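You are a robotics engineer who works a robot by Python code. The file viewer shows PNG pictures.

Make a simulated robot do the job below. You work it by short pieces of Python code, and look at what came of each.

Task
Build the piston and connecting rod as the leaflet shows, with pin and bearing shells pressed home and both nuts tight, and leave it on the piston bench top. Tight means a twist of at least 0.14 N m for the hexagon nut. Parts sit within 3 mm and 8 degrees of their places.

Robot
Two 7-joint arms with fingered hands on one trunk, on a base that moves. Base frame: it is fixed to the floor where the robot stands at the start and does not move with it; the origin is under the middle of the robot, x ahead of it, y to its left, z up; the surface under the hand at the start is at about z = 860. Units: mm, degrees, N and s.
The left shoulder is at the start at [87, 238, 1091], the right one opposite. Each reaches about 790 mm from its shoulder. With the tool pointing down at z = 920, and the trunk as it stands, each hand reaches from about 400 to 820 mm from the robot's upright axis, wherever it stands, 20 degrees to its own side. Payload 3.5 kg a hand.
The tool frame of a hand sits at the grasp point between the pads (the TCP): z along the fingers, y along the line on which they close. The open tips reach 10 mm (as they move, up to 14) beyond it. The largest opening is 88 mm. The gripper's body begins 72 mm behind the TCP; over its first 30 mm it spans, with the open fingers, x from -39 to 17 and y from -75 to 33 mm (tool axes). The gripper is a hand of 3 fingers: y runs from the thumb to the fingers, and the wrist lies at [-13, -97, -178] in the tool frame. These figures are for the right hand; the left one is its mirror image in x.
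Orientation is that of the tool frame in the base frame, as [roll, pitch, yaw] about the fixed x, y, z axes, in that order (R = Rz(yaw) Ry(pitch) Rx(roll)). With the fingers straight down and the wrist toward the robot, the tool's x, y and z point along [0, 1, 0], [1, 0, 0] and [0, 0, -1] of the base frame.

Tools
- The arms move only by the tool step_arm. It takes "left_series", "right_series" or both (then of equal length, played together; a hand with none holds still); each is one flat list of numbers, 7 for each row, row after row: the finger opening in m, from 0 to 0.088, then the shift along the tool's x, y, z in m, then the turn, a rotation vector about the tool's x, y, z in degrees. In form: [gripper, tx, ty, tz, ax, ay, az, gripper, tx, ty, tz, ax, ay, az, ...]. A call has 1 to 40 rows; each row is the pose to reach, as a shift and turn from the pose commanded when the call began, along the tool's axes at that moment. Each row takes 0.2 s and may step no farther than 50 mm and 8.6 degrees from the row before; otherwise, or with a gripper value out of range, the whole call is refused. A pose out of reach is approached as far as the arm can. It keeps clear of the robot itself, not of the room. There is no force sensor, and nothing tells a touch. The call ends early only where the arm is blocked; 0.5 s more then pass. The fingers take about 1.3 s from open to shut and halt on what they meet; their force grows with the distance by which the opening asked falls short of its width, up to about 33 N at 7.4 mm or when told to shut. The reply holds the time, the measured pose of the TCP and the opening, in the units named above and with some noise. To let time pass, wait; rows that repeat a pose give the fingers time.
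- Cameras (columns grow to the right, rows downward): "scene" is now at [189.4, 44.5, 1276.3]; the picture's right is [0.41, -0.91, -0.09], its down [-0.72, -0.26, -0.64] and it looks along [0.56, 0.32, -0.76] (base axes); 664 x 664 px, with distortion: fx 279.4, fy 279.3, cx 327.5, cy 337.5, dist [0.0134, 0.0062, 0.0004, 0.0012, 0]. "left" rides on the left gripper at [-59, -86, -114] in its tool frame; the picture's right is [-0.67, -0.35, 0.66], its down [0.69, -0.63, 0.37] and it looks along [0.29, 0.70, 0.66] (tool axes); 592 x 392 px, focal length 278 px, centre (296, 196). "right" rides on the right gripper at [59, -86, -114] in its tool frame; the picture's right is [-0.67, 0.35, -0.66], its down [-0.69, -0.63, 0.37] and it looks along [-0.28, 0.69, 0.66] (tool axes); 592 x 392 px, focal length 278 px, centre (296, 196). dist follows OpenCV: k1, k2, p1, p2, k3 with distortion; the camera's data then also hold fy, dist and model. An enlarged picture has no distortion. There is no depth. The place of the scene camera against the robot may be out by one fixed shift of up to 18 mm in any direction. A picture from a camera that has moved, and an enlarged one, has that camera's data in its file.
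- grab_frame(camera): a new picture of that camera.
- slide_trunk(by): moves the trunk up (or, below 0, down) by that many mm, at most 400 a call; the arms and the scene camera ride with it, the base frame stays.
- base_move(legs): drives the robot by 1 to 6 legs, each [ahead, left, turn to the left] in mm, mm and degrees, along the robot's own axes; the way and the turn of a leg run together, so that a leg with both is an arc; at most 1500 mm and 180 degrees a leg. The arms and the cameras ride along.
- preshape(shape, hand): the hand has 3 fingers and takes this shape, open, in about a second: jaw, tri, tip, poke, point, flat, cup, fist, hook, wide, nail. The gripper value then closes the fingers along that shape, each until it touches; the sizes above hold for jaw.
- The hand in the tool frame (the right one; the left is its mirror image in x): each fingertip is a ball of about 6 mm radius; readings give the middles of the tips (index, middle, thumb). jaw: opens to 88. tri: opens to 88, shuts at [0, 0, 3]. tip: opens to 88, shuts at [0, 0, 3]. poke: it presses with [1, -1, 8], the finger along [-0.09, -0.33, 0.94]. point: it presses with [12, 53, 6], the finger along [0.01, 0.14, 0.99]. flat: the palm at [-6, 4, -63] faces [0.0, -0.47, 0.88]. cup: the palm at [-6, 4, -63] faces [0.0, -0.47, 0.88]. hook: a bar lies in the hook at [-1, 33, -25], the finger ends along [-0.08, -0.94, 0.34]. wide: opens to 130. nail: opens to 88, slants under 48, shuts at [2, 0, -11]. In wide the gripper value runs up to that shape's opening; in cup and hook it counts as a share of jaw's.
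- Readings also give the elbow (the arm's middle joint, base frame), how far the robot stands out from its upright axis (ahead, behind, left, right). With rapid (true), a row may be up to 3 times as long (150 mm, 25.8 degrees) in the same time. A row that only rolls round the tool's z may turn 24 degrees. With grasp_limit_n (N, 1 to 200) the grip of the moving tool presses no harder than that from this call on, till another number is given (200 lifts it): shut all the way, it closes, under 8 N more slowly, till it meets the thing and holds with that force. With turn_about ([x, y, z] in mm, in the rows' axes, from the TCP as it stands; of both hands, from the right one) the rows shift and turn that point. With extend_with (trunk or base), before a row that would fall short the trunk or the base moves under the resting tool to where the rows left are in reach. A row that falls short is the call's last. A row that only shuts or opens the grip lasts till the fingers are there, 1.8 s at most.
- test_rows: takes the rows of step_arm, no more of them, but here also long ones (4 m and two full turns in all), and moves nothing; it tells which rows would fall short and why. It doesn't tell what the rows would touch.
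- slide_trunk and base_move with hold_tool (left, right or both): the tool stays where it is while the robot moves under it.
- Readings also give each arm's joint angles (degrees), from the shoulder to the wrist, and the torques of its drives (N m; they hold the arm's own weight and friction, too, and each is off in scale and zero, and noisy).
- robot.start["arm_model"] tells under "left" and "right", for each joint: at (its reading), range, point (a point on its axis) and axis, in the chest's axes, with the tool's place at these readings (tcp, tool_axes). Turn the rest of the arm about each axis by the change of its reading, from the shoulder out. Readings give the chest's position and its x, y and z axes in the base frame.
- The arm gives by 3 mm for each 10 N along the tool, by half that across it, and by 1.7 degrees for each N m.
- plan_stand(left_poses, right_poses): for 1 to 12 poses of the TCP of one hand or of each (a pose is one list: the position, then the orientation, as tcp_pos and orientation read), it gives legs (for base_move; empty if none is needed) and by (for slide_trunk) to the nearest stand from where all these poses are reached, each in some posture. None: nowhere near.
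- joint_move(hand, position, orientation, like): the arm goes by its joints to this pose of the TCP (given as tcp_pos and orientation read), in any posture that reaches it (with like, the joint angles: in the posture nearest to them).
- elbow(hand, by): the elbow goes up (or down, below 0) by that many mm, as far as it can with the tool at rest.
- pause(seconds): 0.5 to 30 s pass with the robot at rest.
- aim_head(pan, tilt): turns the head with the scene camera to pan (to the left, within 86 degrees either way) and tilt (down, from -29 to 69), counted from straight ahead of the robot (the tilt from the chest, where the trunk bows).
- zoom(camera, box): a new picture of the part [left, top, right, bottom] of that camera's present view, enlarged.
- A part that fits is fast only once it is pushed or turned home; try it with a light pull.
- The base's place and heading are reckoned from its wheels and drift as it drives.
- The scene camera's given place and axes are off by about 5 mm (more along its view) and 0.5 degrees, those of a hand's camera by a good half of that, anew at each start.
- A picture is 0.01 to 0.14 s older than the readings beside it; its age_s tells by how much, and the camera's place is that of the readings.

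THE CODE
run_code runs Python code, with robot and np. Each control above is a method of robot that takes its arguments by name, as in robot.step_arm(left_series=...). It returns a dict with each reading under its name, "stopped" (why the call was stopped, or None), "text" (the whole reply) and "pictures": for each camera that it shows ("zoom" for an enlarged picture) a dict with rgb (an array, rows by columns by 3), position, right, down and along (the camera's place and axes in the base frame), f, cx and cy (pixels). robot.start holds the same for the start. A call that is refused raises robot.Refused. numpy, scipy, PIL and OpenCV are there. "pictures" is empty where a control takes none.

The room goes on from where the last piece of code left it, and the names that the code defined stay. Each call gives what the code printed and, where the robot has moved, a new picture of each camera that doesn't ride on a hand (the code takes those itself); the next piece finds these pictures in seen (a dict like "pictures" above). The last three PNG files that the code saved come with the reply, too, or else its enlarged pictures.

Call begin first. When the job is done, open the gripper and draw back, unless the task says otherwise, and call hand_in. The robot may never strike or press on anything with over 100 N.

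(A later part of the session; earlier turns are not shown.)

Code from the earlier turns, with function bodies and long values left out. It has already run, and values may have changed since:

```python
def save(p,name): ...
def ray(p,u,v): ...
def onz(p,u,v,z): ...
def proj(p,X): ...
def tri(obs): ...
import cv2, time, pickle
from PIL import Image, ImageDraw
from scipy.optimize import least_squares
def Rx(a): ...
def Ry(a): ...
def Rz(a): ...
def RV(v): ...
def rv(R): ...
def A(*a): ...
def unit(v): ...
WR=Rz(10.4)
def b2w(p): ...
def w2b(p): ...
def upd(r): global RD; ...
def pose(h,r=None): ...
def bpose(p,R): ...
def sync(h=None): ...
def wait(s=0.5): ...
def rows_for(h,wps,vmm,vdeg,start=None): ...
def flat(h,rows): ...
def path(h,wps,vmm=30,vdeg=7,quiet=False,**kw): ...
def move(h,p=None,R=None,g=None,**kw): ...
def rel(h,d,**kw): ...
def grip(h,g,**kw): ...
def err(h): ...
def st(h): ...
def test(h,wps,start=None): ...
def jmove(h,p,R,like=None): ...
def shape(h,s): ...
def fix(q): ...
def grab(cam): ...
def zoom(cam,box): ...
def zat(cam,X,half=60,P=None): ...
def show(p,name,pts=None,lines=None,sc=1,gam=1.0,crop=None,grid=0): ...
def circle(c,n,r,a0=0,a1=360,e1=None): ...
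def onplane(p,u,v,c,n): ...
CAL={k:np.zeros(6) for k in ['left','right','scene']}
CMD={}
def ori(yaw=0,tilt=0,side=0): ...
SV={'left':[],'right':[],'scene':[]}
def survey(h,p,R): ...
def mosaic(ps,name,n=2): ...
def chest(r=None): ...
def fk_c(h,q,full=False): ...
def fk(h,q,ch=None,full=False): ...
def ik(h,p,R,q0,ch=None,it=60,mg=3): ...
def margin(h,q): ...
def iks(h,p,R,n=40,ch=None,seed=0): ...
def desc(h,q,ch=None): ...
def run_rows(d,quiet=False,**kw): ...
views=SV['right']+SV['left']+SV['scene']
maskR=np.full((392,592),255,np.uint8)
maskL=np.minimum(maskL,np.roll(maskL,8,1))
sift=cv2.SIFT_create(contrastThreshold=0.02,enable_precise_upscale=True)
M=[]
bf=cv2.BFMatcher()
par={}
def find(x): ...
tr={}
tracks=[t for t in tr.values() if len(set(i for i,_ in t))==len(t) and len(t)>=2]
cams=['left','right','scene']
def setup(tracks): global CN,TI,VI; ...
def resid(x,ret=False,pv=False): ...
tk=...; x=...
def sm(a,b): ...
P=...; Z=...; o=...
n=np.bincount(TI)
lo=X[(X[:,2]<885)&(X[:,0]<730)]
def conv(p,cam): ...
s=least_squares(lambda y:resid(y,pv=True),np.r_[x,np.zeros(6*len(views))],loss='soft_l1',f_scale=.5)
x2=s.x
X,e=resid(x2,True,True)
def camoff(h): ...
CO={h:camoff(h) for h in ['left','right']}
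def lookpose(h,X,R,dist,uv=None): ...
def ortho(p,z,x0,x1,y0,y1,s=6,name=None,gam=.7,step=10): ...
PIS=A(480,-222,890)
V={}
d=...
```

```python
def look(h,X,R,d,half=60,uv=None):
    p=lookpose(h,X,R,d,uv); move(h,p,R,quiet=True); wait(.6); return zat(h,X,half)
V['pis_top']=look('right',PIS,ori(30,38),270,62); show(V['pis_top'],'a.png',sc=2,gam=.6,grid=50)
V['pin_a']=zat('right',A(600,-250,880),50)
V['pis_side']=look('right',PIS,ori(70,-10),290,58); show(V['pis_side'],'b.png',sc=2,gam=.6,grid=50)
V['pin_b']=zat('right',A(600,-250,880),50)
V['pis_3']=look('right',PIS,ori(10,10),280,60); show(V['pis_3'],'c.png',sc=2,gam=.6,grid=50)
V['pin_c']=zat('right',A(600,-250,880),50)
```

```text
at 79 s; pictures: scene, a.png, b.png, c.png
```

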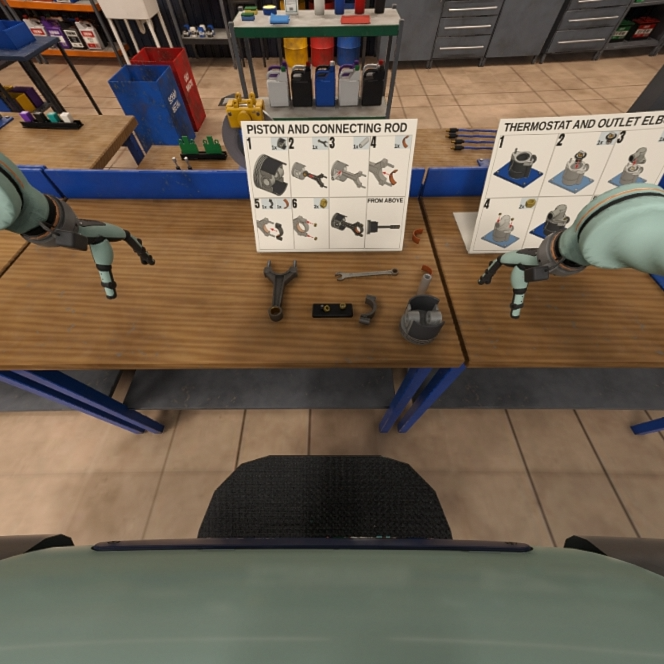

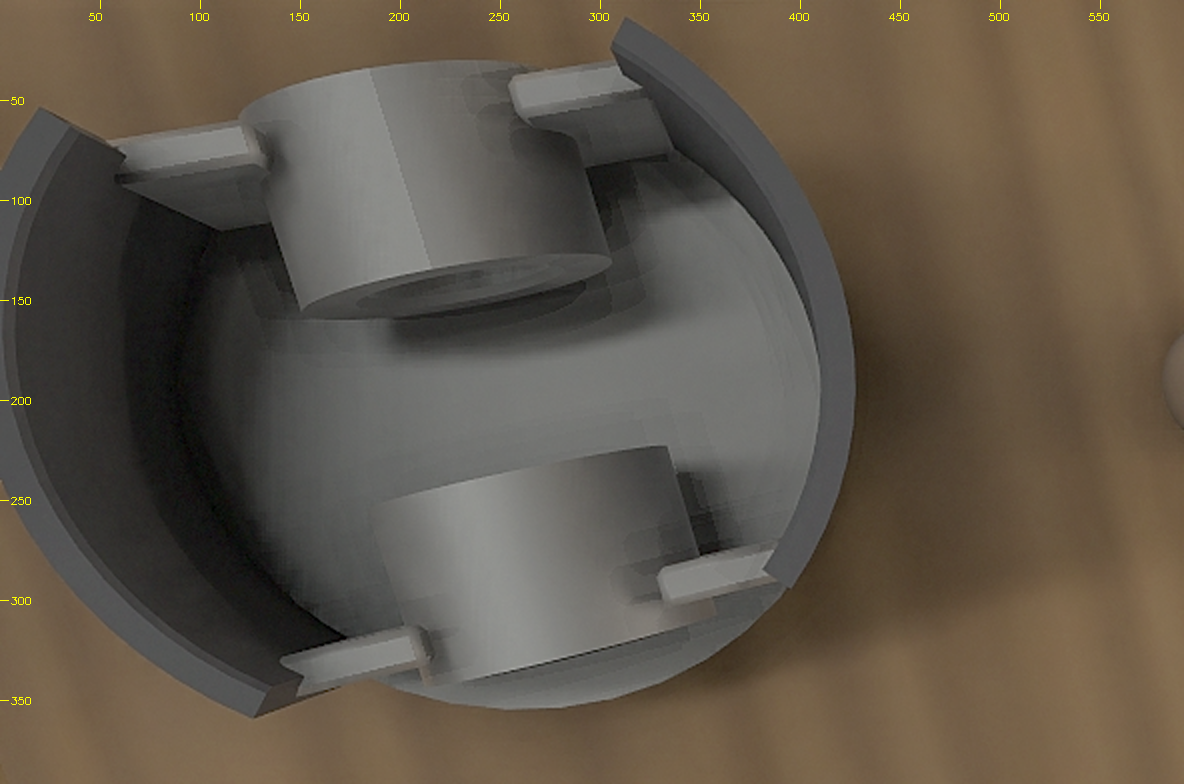

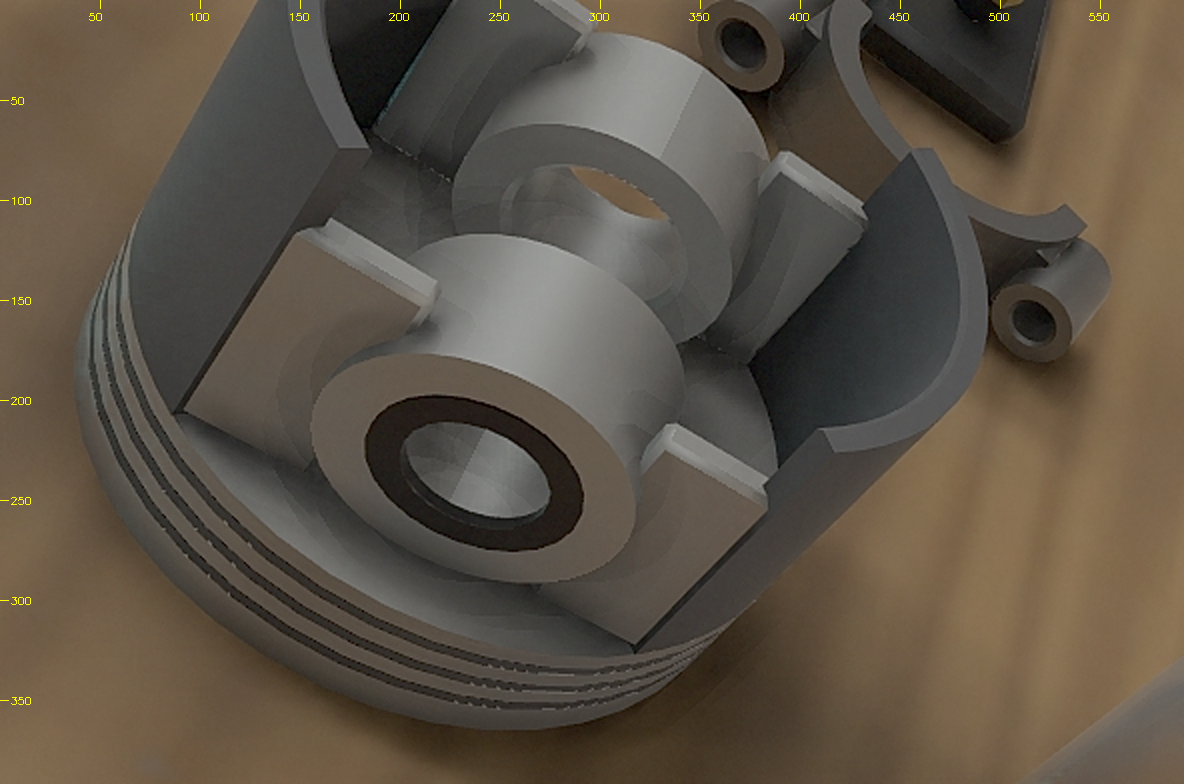

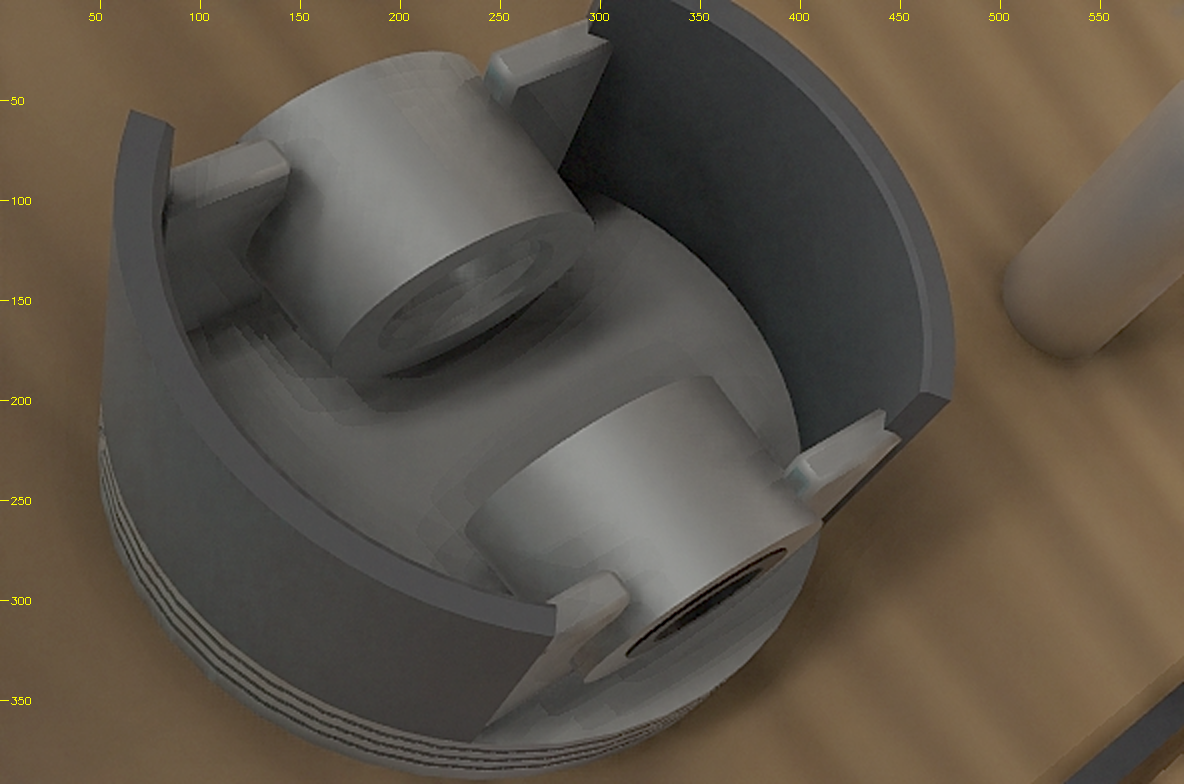

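```python
def h2(u,v,sc=2): return ((u+.5)/sc-.5,(v+.5)/sc-.5)
def T2(*obs,sc=2):
    X,e=tri([(p,*h2(u,v,sc)) for p,u,v in obs]); return X,np.array(e)
a,b,c=V['pis_top'],V['pis_side'],V['pis_3']
K=[T2((a,40,107),(c,131,110)),T2((a,626,16),(b,932,149)),T2((a,791,588),(b,832,453),(c,951,401)),T2((a,253,717),(b,337,148),(c,556,637))]
for k in K: print(k)
def dcurve(P,curve,uv):
    q=proj(P,curve); a_=q[:-1]; d=q[1:]-a_; out=[]
    for x_ in uv:
        t=np.clip(((x_-a_)*d).sum(1)/np.maximum((d*d).sum(1),1e-12),0,1); D=x_-(a_+t[:,None]*d); n=np.linalg.norm(D,axis=1); i=n.argmin()
        out.append(n[i]*np.sign(d[i,0]*D[i,1]-d[i,1]*D[i,0]))
    return np.array(out)
def fitm(model,x0,obs,fixed=(),sc=2,verbose=True):
    # obs: (picture,curve name,[(u,v)...])
    keys=[k for k in x0 if k not in fixed]
    def f(y):
        d=dict(x0); d.update(zip(keys,y)); m=model(**d); o=[]
        for P,n,pts in obs:
            uv=np.array([h2(u,v,sc) for u,v in pts]); cu=m[n](P) if callable(m[n]) else np.atleast_2d(m[n])
            s_=np.linalg.norm(cu.mean(0)-P['position'])/P['f']
            o.append(((proj(P,cu)[0]-uv).ravel() if len(cu)==1 else dcurve(P,cu,uv))*s_)
        return o
    s=least_squares(lambda y:np.concatenate(f(y)),[x0[k] for k in keys],loss='soft_l1',f_scale=.3)
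    d=dict(x0); d.update(zip(keys,map(float,s.x)))
    sd=np.sqrt(np.diag(np.linalg.pinv(s.jac.T@s.jac)))*.2
    if verbose:
        print(', '.join('%s=%.2f(%.2f)'%(k,d[k],e) for k,e in zip(keys,sd)))
        print('rms',[(n,round(float(np.sqrt((r_**2).mean())),2)) for (P,n,_),r_ in zip(obs,f(s.x))])
    return d
def piston(x,y,yaw,z0,R,H,w,hp,rb,rbore,yi,yo,rclip,rclipo):
    c=A(x,y,z0); n=Rz(yaw)@A(0,1,0); e=Rz(yaw)@A(1,0,0); up=A(0,0,1); l=np.sqrt(R*R-w*w); pc=c+hp*up
    return dict(bot=circle(c,up,R),top=circle(c+H*up,up,R),k0=c+H*up-l*e+w*n,k1=c+H*up+l*e+w*n,k2=c+H*up+l*e-w*n,k3=c+H*up-l*e-w*n,
      Lo=circle(pc+yo*n,n,rb),Li=circle(pc+yi*n,n,rb),Ri=circle(pc-yi*n,n,rb),Ro=circle(pc-yo*n,n,rb),Lib=circle(pc+yi*n,n,rbore),Lob=circle(pc+yo*n,n,rbore),
      clip=circle(pc-yo*n,n,rclip),clipo=circle(pc-yo*n,n,rclipo))
obs=[(a,'k0',[(40,107)]),(a,'k1',[(626,16)]),(a,'k2',[(791,588)]),(a,'k3',[(253,717)]),(b,'k1',[(932,149)]),(b,'k2',[(832,453)]),(b,'k3',[(337,148)]),(c,'k0',[(131,110)]),(c,'k3',[(556,637)]),(c,'k2',[(951,401)]),
 (a,'top',[(855,380),(780,160),(100,620)]),(b,'top',[(988,290)]),(c,'top',[(955,350),(250,500)]),
 (b,'bot',[(500,730),(300,682),(150,545),(620,708)]),(c,'bot',[(480,780),(250,706)]),
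 (b,'Ro',[(311,425),(410,354),(636,508),(540,583),(400,537),(560,402)]),(b,'Li',[(452,205),(545,124),(732,275),(660,165)]),(b,'Lo',[(610,33),(720,78)]),(b,'Ri',[(490,234),(620,287)]),
 (a,'Li',[(301,309),(430,265),(560,254),(611,263),(400,318)]),(a,'Lo',[(372,69),(470,60),(280,90)]),(a,'Ri',[(375,506),(520,467),(660,446)]),(a,'Ro',[(500,671),(600,647)]),
 (c,'Li',[(335,362),(450,256),(560,211),(594,226),(400,371)]),(c,'Lo',[(430,51),(300,96)]),(c,'Ri',[(466,528),(580,425),(700,376)]),
 (b,'clip',[(401,460),(450,421),(551,497),(505,529)]),(b,'clipo',[(365,445),(440,395),(584,497),(515,551)]),
 (b,'Lib',[(499,210),(565,165),(688,262),(640,192)]),(b,'Lob',[(600,197),(650,218)])]
PM=fitm(piston,dict(x=480,y=-222,yaw=0,z0=860,R=45,H=70,w=32,hp=35,rb=18,rbore=11,yi=12,yo=35,rclip=8,rclipo=12),obs)
m=piston(**PM); show(b,'a.png',lines=[v for v in m.values() if v.ndim==2],sc=2,gam=.6); show(a,'b.png',lines=[v for v in m.values() if v.ndim==2],sc=2,gam=.6)
mosaic([V['pin_a'],V['pin_b'],V['pin_c']],'c.png')
```

```text
(array([ 440.85, -184.4 ,  933.14]), array([0.14, 0.14]))
(array([ 500.37, -185.28,  931.45]), array([0.43, 0.43]))
(array([ 498.66, -252.96,  931.84]), array([0.34, 0.27, 0.29]))
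(array([ 439.44, -251.52,  932.11]), array([0.5 , 0.35, 0.27]))
code18:32: RuntimeWarning: invalid value encountered in sqrt
  c=A(x,y,z0); n=Rz(yaw)@A(0,1,0); e=Rz(yaw)@A(1,0,0); up=A(0,0,1); l=np.sqrt(R*R-w*w); pc=c+hp*up
x=470.05(0.05), y=-218.40(0.05), yaw=-1.26(0.08), z0=860.55(0.45), R=44.95(0.07), H=71.29(0.48), w=33.79(0.07), hp=39.38(0.45), rb=18.30(0.07), rbore=12.25(0.10), yi=12.39(0.06), yo=36.04(0.06), rclip=8.59(0.11), rclipo=12.46(0.10)
rms [('k0', 0.78), ('k1', 0.39), ('k2', 0.48), ('k3', 0.8), ('k1', 0.43), ('k2', 0.27), ('k3', 0.09), ('k0', 0.16), ('k3', 0.12), ('k2', 0.02), ('top', 0.87), ('top', 0.18), ('top', 0.56), ('bot', 0.89), ('bot', 0.49), ('Ro', 0.41), ('Li', 0.28), ('Lo', 0.24), ('Ri', 0.47), ('Li', 0.7), ('Lo', 0.16), ('Ri', 0.19), ('Ro', 0.15), ('Li', 0.31), ('Lo', 0.15), ('Ri', 0.41), ('clip', 0.19), ('clipo', 0.14), ('Lib', 0.24), ('Lob', 0.09)]
at 79 s; pictures: a.png, b.png, c.png
```

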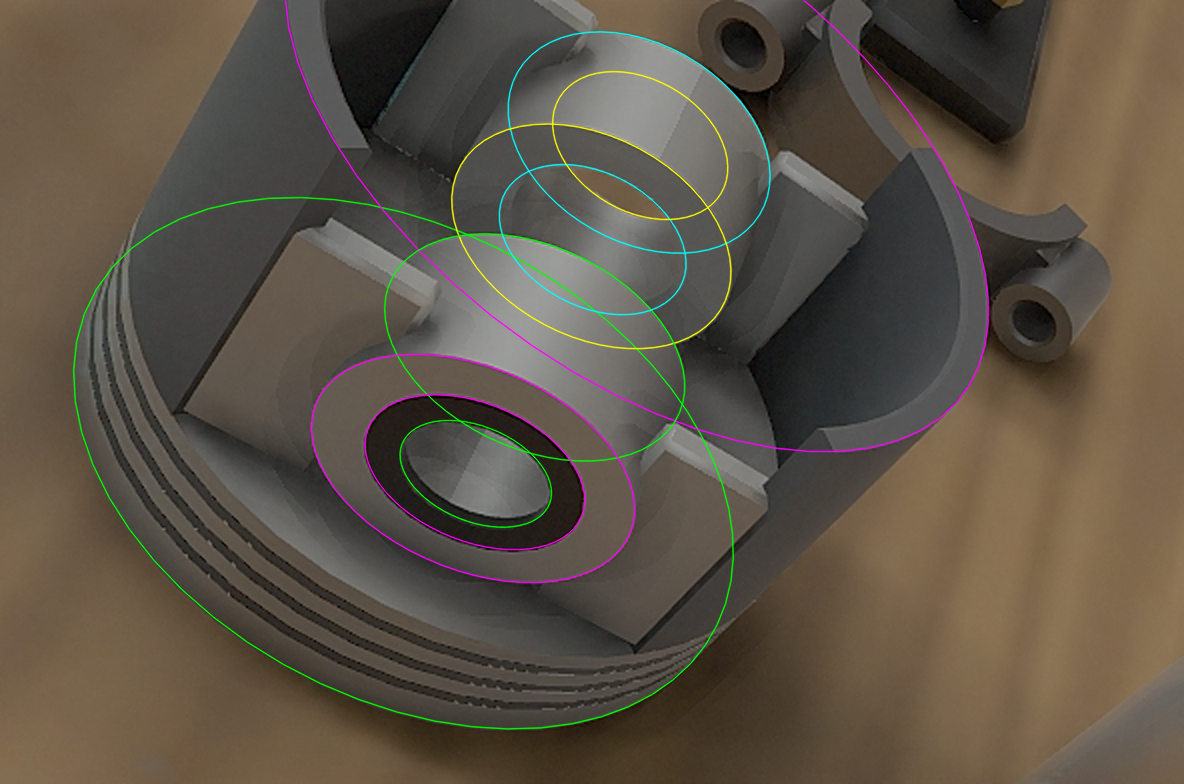

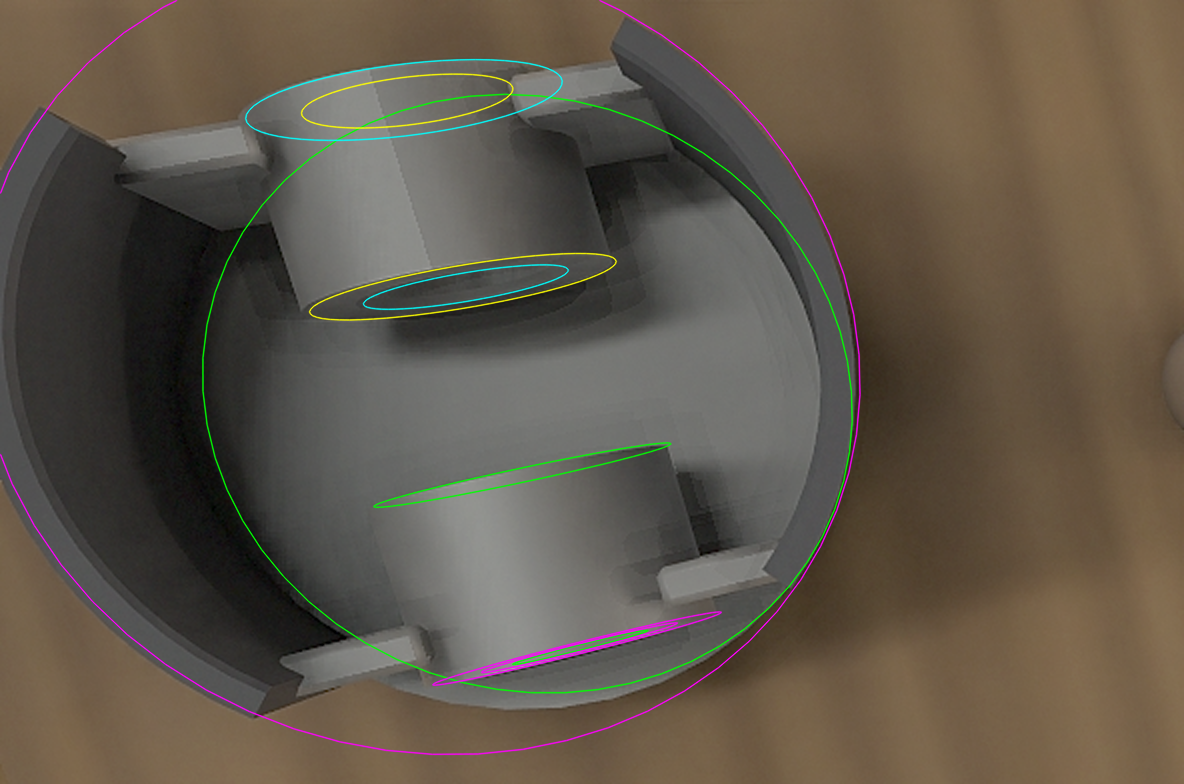

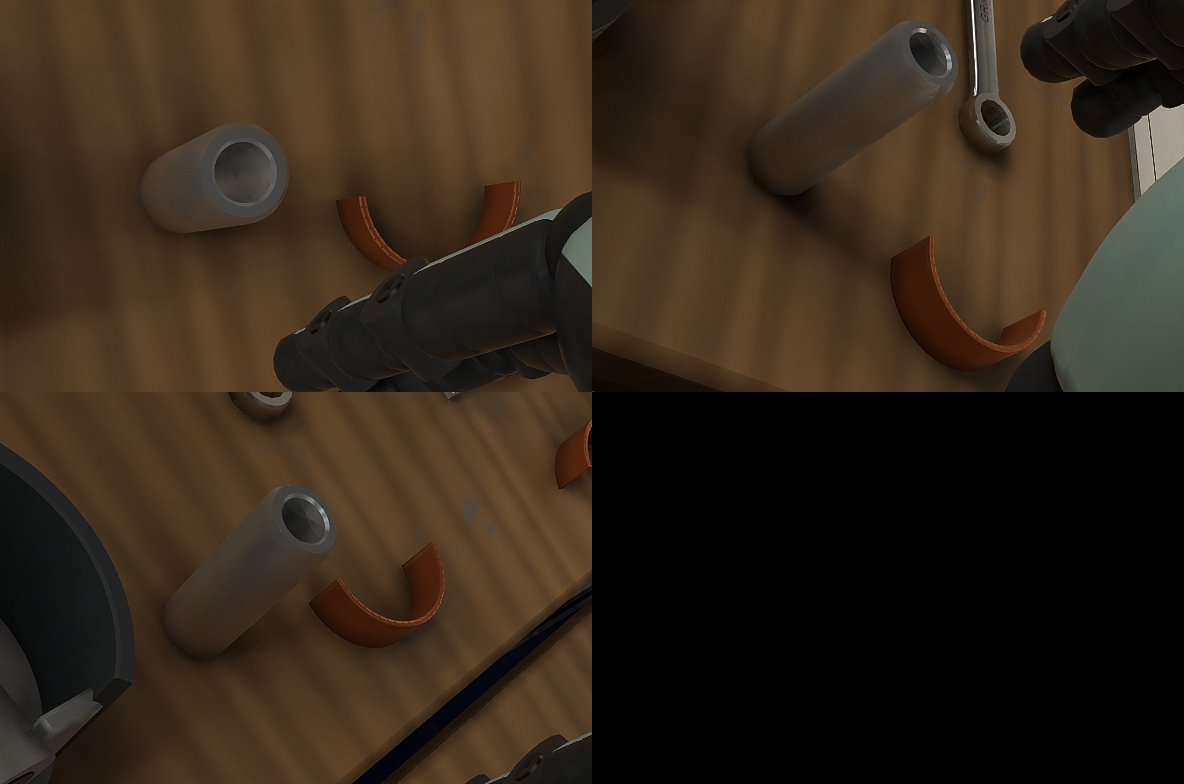

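```python
def cylsil(c0,c1,r,side):
    def f(P):
        n=unit(c1-c0); d=P['position']-c0; d=d-n*(d@n); L=np.linalg.norm(d); d/=L; t=np.cross(n,d); ca=r/L
        o=r*(ca*d+side*np.sqrt(1-ca*ca)*t); return np.array([c0+o-n*5,c1+o+n*5])
    return f
def cylboth(c0,c1,r):
    def f(P):
        a_=cylsil(c0,c1,r,1)(P); b_=cylsil(c0,c1,r,-1)(P); n=unit(c1-c0)*25
        return np.array([a_[0]-n,a_[1]+n,b_[1]+n,b_[0]-n])
    return f
def pinm(x,y,L,r,ri):
    c0=A(x,y,860); c1=A(x,y,860+L)
    return dict(side=cylboth(c0,c1,r),hole=circle(c1,[0,0,1],ri),cen=c1)
a,b,c=V['pin_a'],V['pin_b'],V['pin_c']
show(a,'a.png',sc=2,gam=.6,grid=50);show(b,'b.png',sc=2,gam=.6,grid=50);show(c,'c.png',sc=2,gam=.6,grid=50)
```

```text
at 79 s; pictures: a.png, b.png, c.png
```

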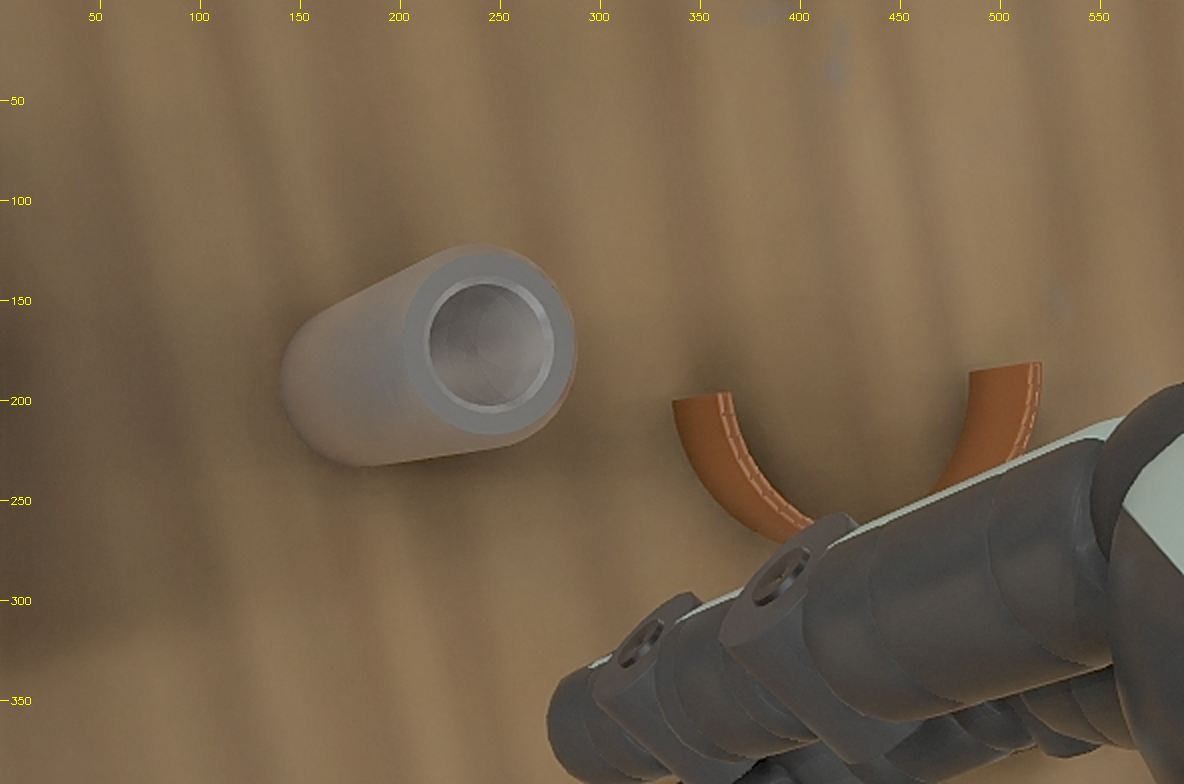

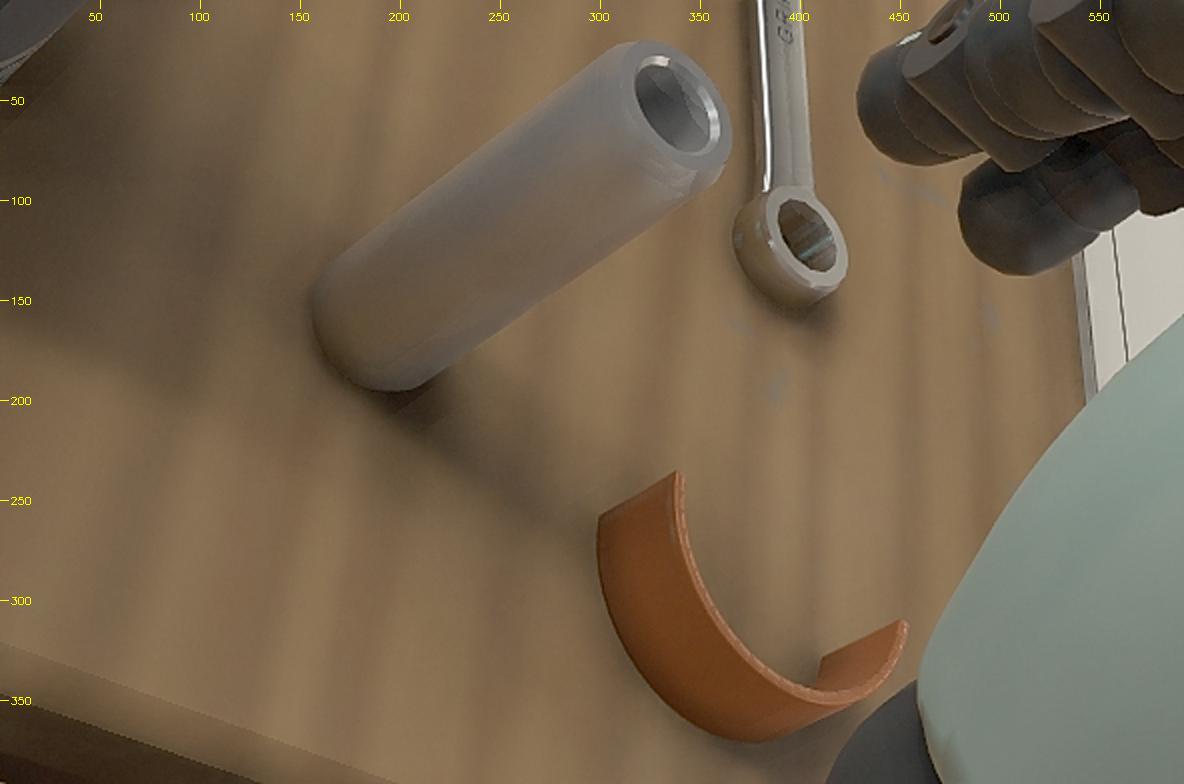

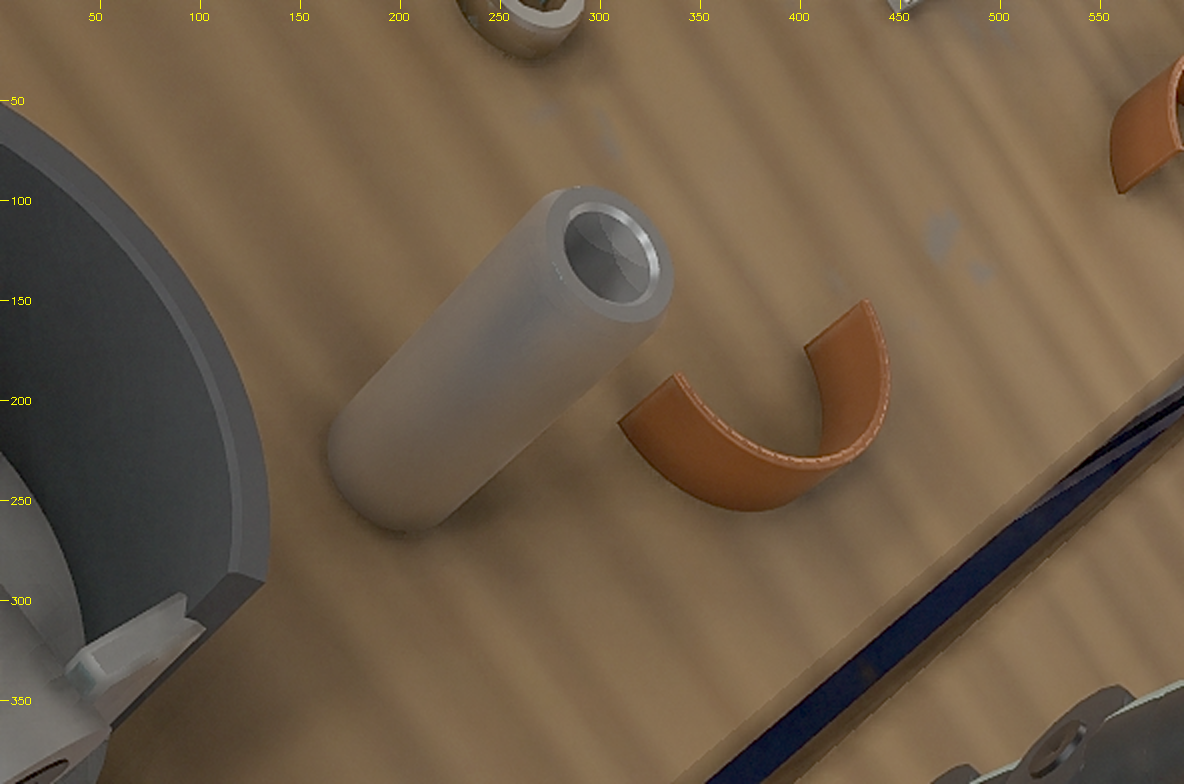

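```python
def pinm(x,y,L,r,ri,rt):
    c0=A(x,y,860); c1=A(x,y,860+L)
    return dict(side=cylboth(c0,c1,r),hole=circle(c1,[0,0,1],ri),top=circle(c1,[0,0,1],rt))
obs=[(a,'side',[(340,303),(430,259),(400,463),(490,448)]),(a,'hole',[(423,345),(560,345),(490,276),(492,413)]),(a,'top',[(404,343),(490,434),(575,345)]),
(b,'side',[(400,207),(550,96),(480,343),(650,224)]),(b,'hole',[(655,56),(720,125),(700,155),(635,85)]),
(c,'side',[(400,348),(500,241),(480,490),(600,384)]),(c,'hole',[(563,240),(597,203),(660,268),(630,304)]),(c,'top',[(545,235),(673,275),(633,322)])]
PINM=fitm(pinm,dict(x=570,y=-245,L=70,r=11,ri=7,rt=9),obs)
def shell(x,y,yaw,z0,w,R,t,half):
    # yaw: direction from centre to the crown of the arc
    e=Rz(yaw)@A(1,0,0); up=A(0,0,1); c=A(x,y,z0); d={}
    for n,z in [('b',0),('t',w)]:
        d[n+'o']=circle(c+z*up,up,R,-half,half,e); d[n+'i']=circle(c+z*up,up,R-t,-half,half,e)
        for k,i in [('0',0),('1',-1)]: d[n+'o'+k]=d[n+'o'][i]; d[n+'i'+k]=d[n+'i'][i]
    return d
obs=[(a,'bo0',[(672,401)]),(a,'ti0',[(731,392)]),(a,'to1',[(1042,362)]),(a,'bi1',[(970,372)]),(a,'bo',[(710,485),(770,538)]),(a,'ti',[(760,469),(810,518)]),
(b,'bo0',[(599,518)]),(b,'ti0',[(684,472)]),(b,'to1',[(907,622)]),(b,'bo',[(620,638),(750,742)]),(b,'ti',[(720,610),(830,691)]),
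(c,'bo0',[(618,423)]),(c,'ti0',[(682,373)]),(c,'bi1',[(804,347)]),(c,'to1',[(870,299)]),(c,'bo',[(750,511),(680,487)]),(c,'ti',[(810,458),(880,380)]),(c,'to',[(889,385),(810,469)])]
SH1=fitm(shell,dict(x=640,y=-250,yaw=-90,z0=860,w=20,R=25,t=2,half=90),obs)
for k,(R,d) in enumerate([(ori(20,40),230),(ori(70,5),230),(ori(-10,5),230)]):
    V['cap%d'%k]=look('right',A(525,-98,870),R,d,50); V['nut%d'%k]=zat('right',A(525,-12,880),42)
    print(pose('right')[0])
    show(V['cap%d'%k],'abc'[k]+'.png',sc=2,gam=.55,grid=50)
```

```text
x=573.40(0.12), y=-240.99(0.06), L=68.14(0.18), r=10.97(0.07), ri=7.31(0.08), rt=9.53(0.10)
rms [('side', 0.13), ('hole', 0.27), ('top', 0.06), ('side', 0.25), ('hole', 0.22), ('side', 0.17), ('hole', 0.3), ('top', 0.18)]
x=642.50(0.13), y=-256.56(0.15), yaw=-98.47(0.18), z0=860.23(0.25), w=17.76(0.28), R=24.76(0.13), t=1.70(0.16), half=87.58(0.40)
rms [('bo0', 0.06), ('ti0', 0.1), ('to1', 0.15), ('bi1', 0.13), ('bo', 0.36), ('ti', 0.11), ('bo0', 0.35), ('ti0', 0.53), ('to1', 0.58), ('bo', 0.35), ('ti', 0.1), ('bo0', 0.19), ('ti0', 0.14), ('bi1', 0.21), ('to1', 0.22), ('bo', 0.24), ('ti', 0.25), ('to', 0.06)]
[ 563.11 -175.84  949.5 ]
[ 592.58 -164.27  939.4 ]
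[ 471.54 -176.73  939.5 ]
at 88 s; pictures: scene, a.png, b.png, c.png
```

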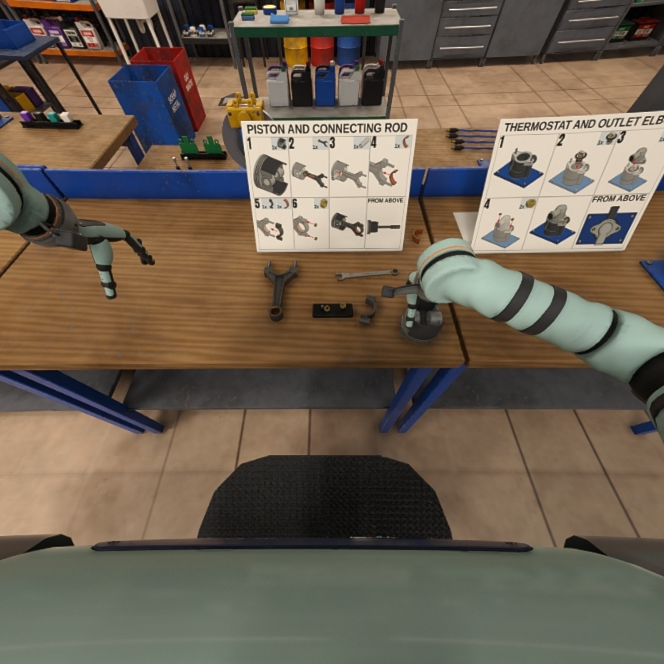

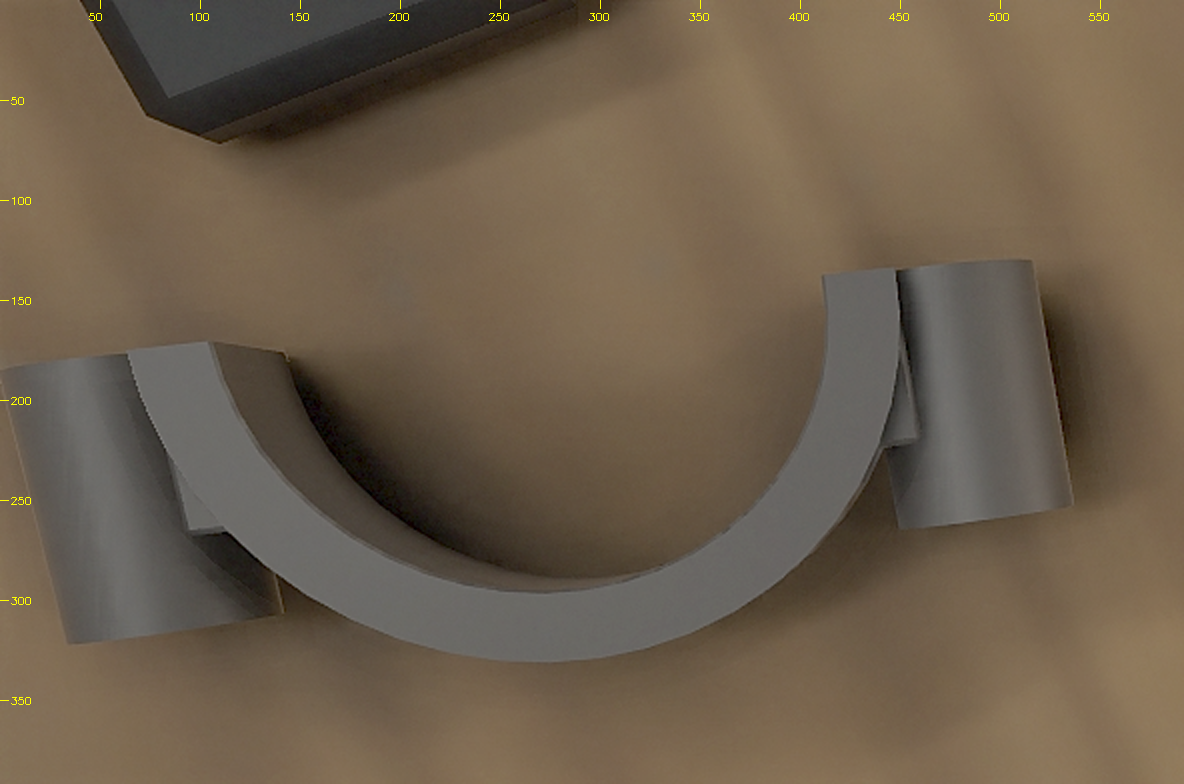

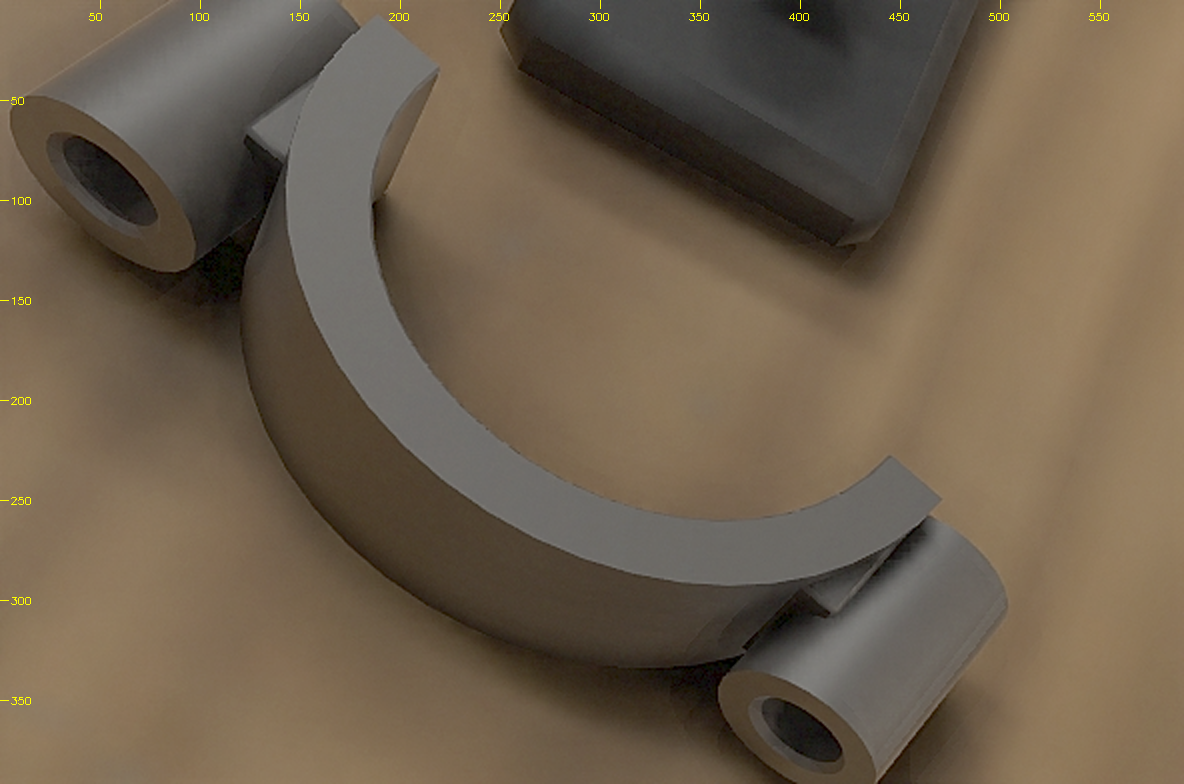

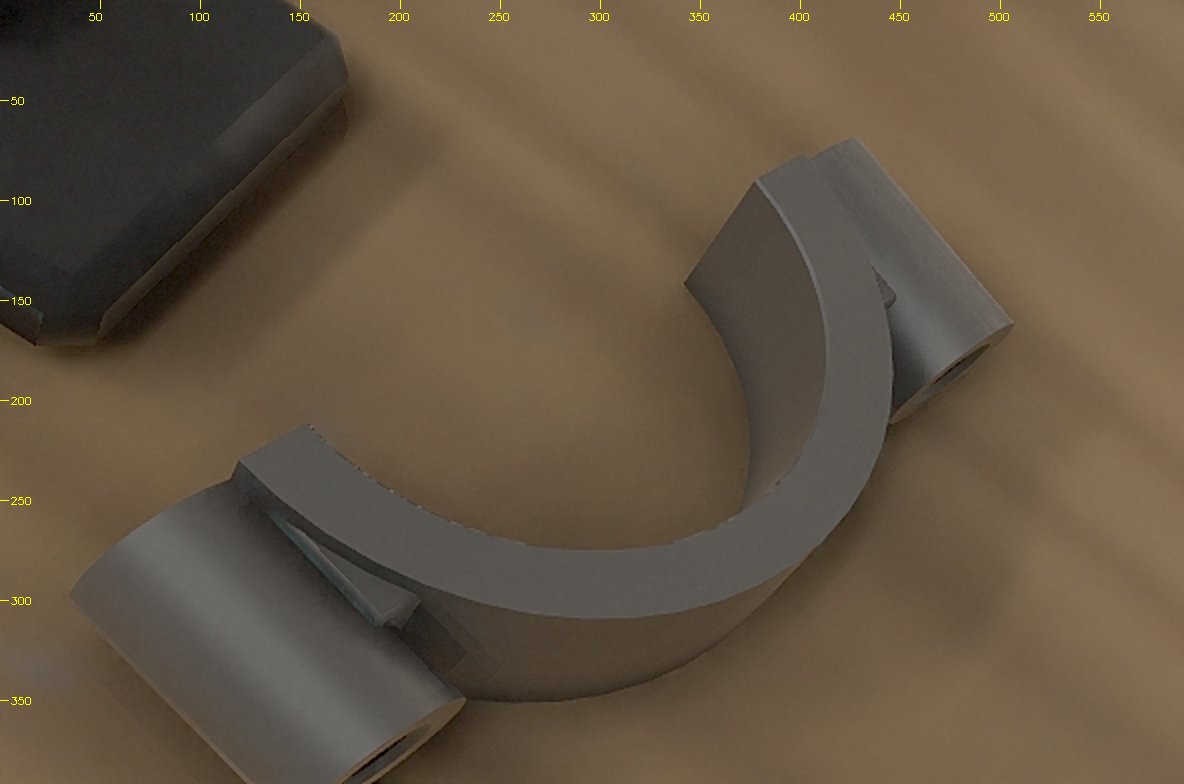

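```python
rel('right',[0,0,60])
P=look('right',PIS,ori(40,15),300,110)
m=piston(**PM); show(P,'a.png',lines=[m['top'],m['Li'],m['Ro'],pinm(**PINM)['top']],sc=2,gam=.6)
a,b,c=V['cap0'],V['cap1'],V['cap2']
def capm(x,y,yaw,z0,w,Ri,Ro,s,hb,rb,rh,rc):
    e=Rz(yaw)@A(1,0,0); up=A(0,0,1); t=np.cross(up,e); c=A(x,y,z0); d={}
    for n,z in [('b',0),('t',w)]:
        d[n+'o']=circle(c+z*up,up,Ro,-90,90,e); d[n+'i']=circle(c+z*up,up,Ri,-90,90,e)
        for k,i in [('0',0),('1',-1)]: d[n+'o'+k]=d[n+'o'][i]; d[n+'i'+k]=d[n+'i'][i]
    for k,sg in [('0',-1),('1',1)]:
        b0=c+w/2*up+sg*s*t; d['B'+k]=circle(b0+hb*e,e,rb); d['H'+k]=circle(b0+hb*e,e,rh); d['C'+k]=circle(b0+hb*e,e,rc); d['S'+k]=cylboth(b0,b0+hb*e,rb)
    return d
obs=[(a,'to0',[(127,352)]),(a,'ti0',[(213,341)]),(a,'bi0',[(287,352)]),(a,'ti1',[(822,275)]),(a,'to1',[(895,267)]),(a,'to',[(540,662),(300,595),(800,563)]),(a,'ti',[(540,592),(790,460),(300,500)]),
(b,'to0',[(379,12)]),(b,'ti0',[(440,69)]),(b,'ti1',[(890,456)]),(b,'to1',[(942,499)]),(b,'to',[(287,200),(500,522),(720,586)]),(b,'ti',[(372,200),(720,520)]),(b,'bo',[(240,320),(400,587),(650,668)]),
(c,'to0',[(240,460)]),(c,'ti0',[(309,424)]),(c,'ti1',[(756,180)]),(c,'to1',[(805,154)]),(c,'bi1',[(684,284)]),(c,'to',[(600,619),(892,380)]),(c,'ti',[(600,550),(826,360)]),(c,'bo',[(520,702)]),
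(b,'B0',[(10,118),(40,96),(196,245),(168,272),(60,207)]),(b,'C0',[(47,147),(66,131),(159,215),(140,238)]),(b,'B1',[(718,695),(755,669),(875,765)]),(b,'C1',[(749,715),(772,696),(845,755),(820,773)]),
(a,'S0',[(20,450),(55,600)]),(a,'S1',[(1040,310),(1065,460)]),(a,'B1',[(980,521)]),(a,'B0',[(150,635)]),(c,'S1',[(900,189),(1000,307)]),(c,'S0',[(120,650),(220,755)])]
CAPM=fitm(capm,dict(x=525,y=-80,yaw=-90,z0=860,w=20,Ri=25,Ro=31,s=36,hb=22,rb=8,rh=4,rc=5),obs,fixed=['rh'])
ims=[]
for k in range(3):
    show(V['nut%d'%k],'t.png',gam=.55); ims.append(np.array(Image.open('t.png')))
mosaic(ims,'b.png')
```

```text
right p [ 472.3  -175.95  998.4 ] z [-0.08  0.01 -1.  ] y [ 0.98 -0.17 -0.09] open 87.7 err [ 1.08  0.76 -1.51] [-0.02 -0.1   0.2 ] q [50.3, 50.7, -46.9, 116.9, 77.2, -113.5, 109.6]
x=524.89(0.06), y=-89.86(0.06), yaw=-106.78(0.10), z0=859.39(0.39), w=22.78(0.43), Ri=25.14(0.07), Ro=31.48(0.08), s=35.93(0.09), hb=22.89(0.15), rb=8.65(0.09), rc=5.20(0.12)
rms [('to0', 0.24), ('ti0', 0.04), ('bi0', 0.11), ('ti1', 0.02), ('to1', 0.13), ('to', 0.42), ('ti', 0.33), ('to0', 0.97), ('ti0', 0.82), ('ti1', 0.48), ('to1', 0.49), ('to', 0.85), ('ti', 0.92), ('bo', 1.24), ('to0', 0.76), ('ti0', 0.84), ('ti1', 0.75), ('to1', 0.7), ('bi1', 0.38), ('to', 0.74), ('ti', 0.69), ('bo', 0.64), ('B0', 0.39), ('C0', 0.32), ('B1', 0.31), ('C1', 0.25), ('S0', 0.34), ('S1', 0.04), ('B1', 1.41), ('B0', 1.52), ('S1', 0.55), ('S0', 0.47)]
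at 91 s; pictures: scene, a.png, t.png, b.png
```

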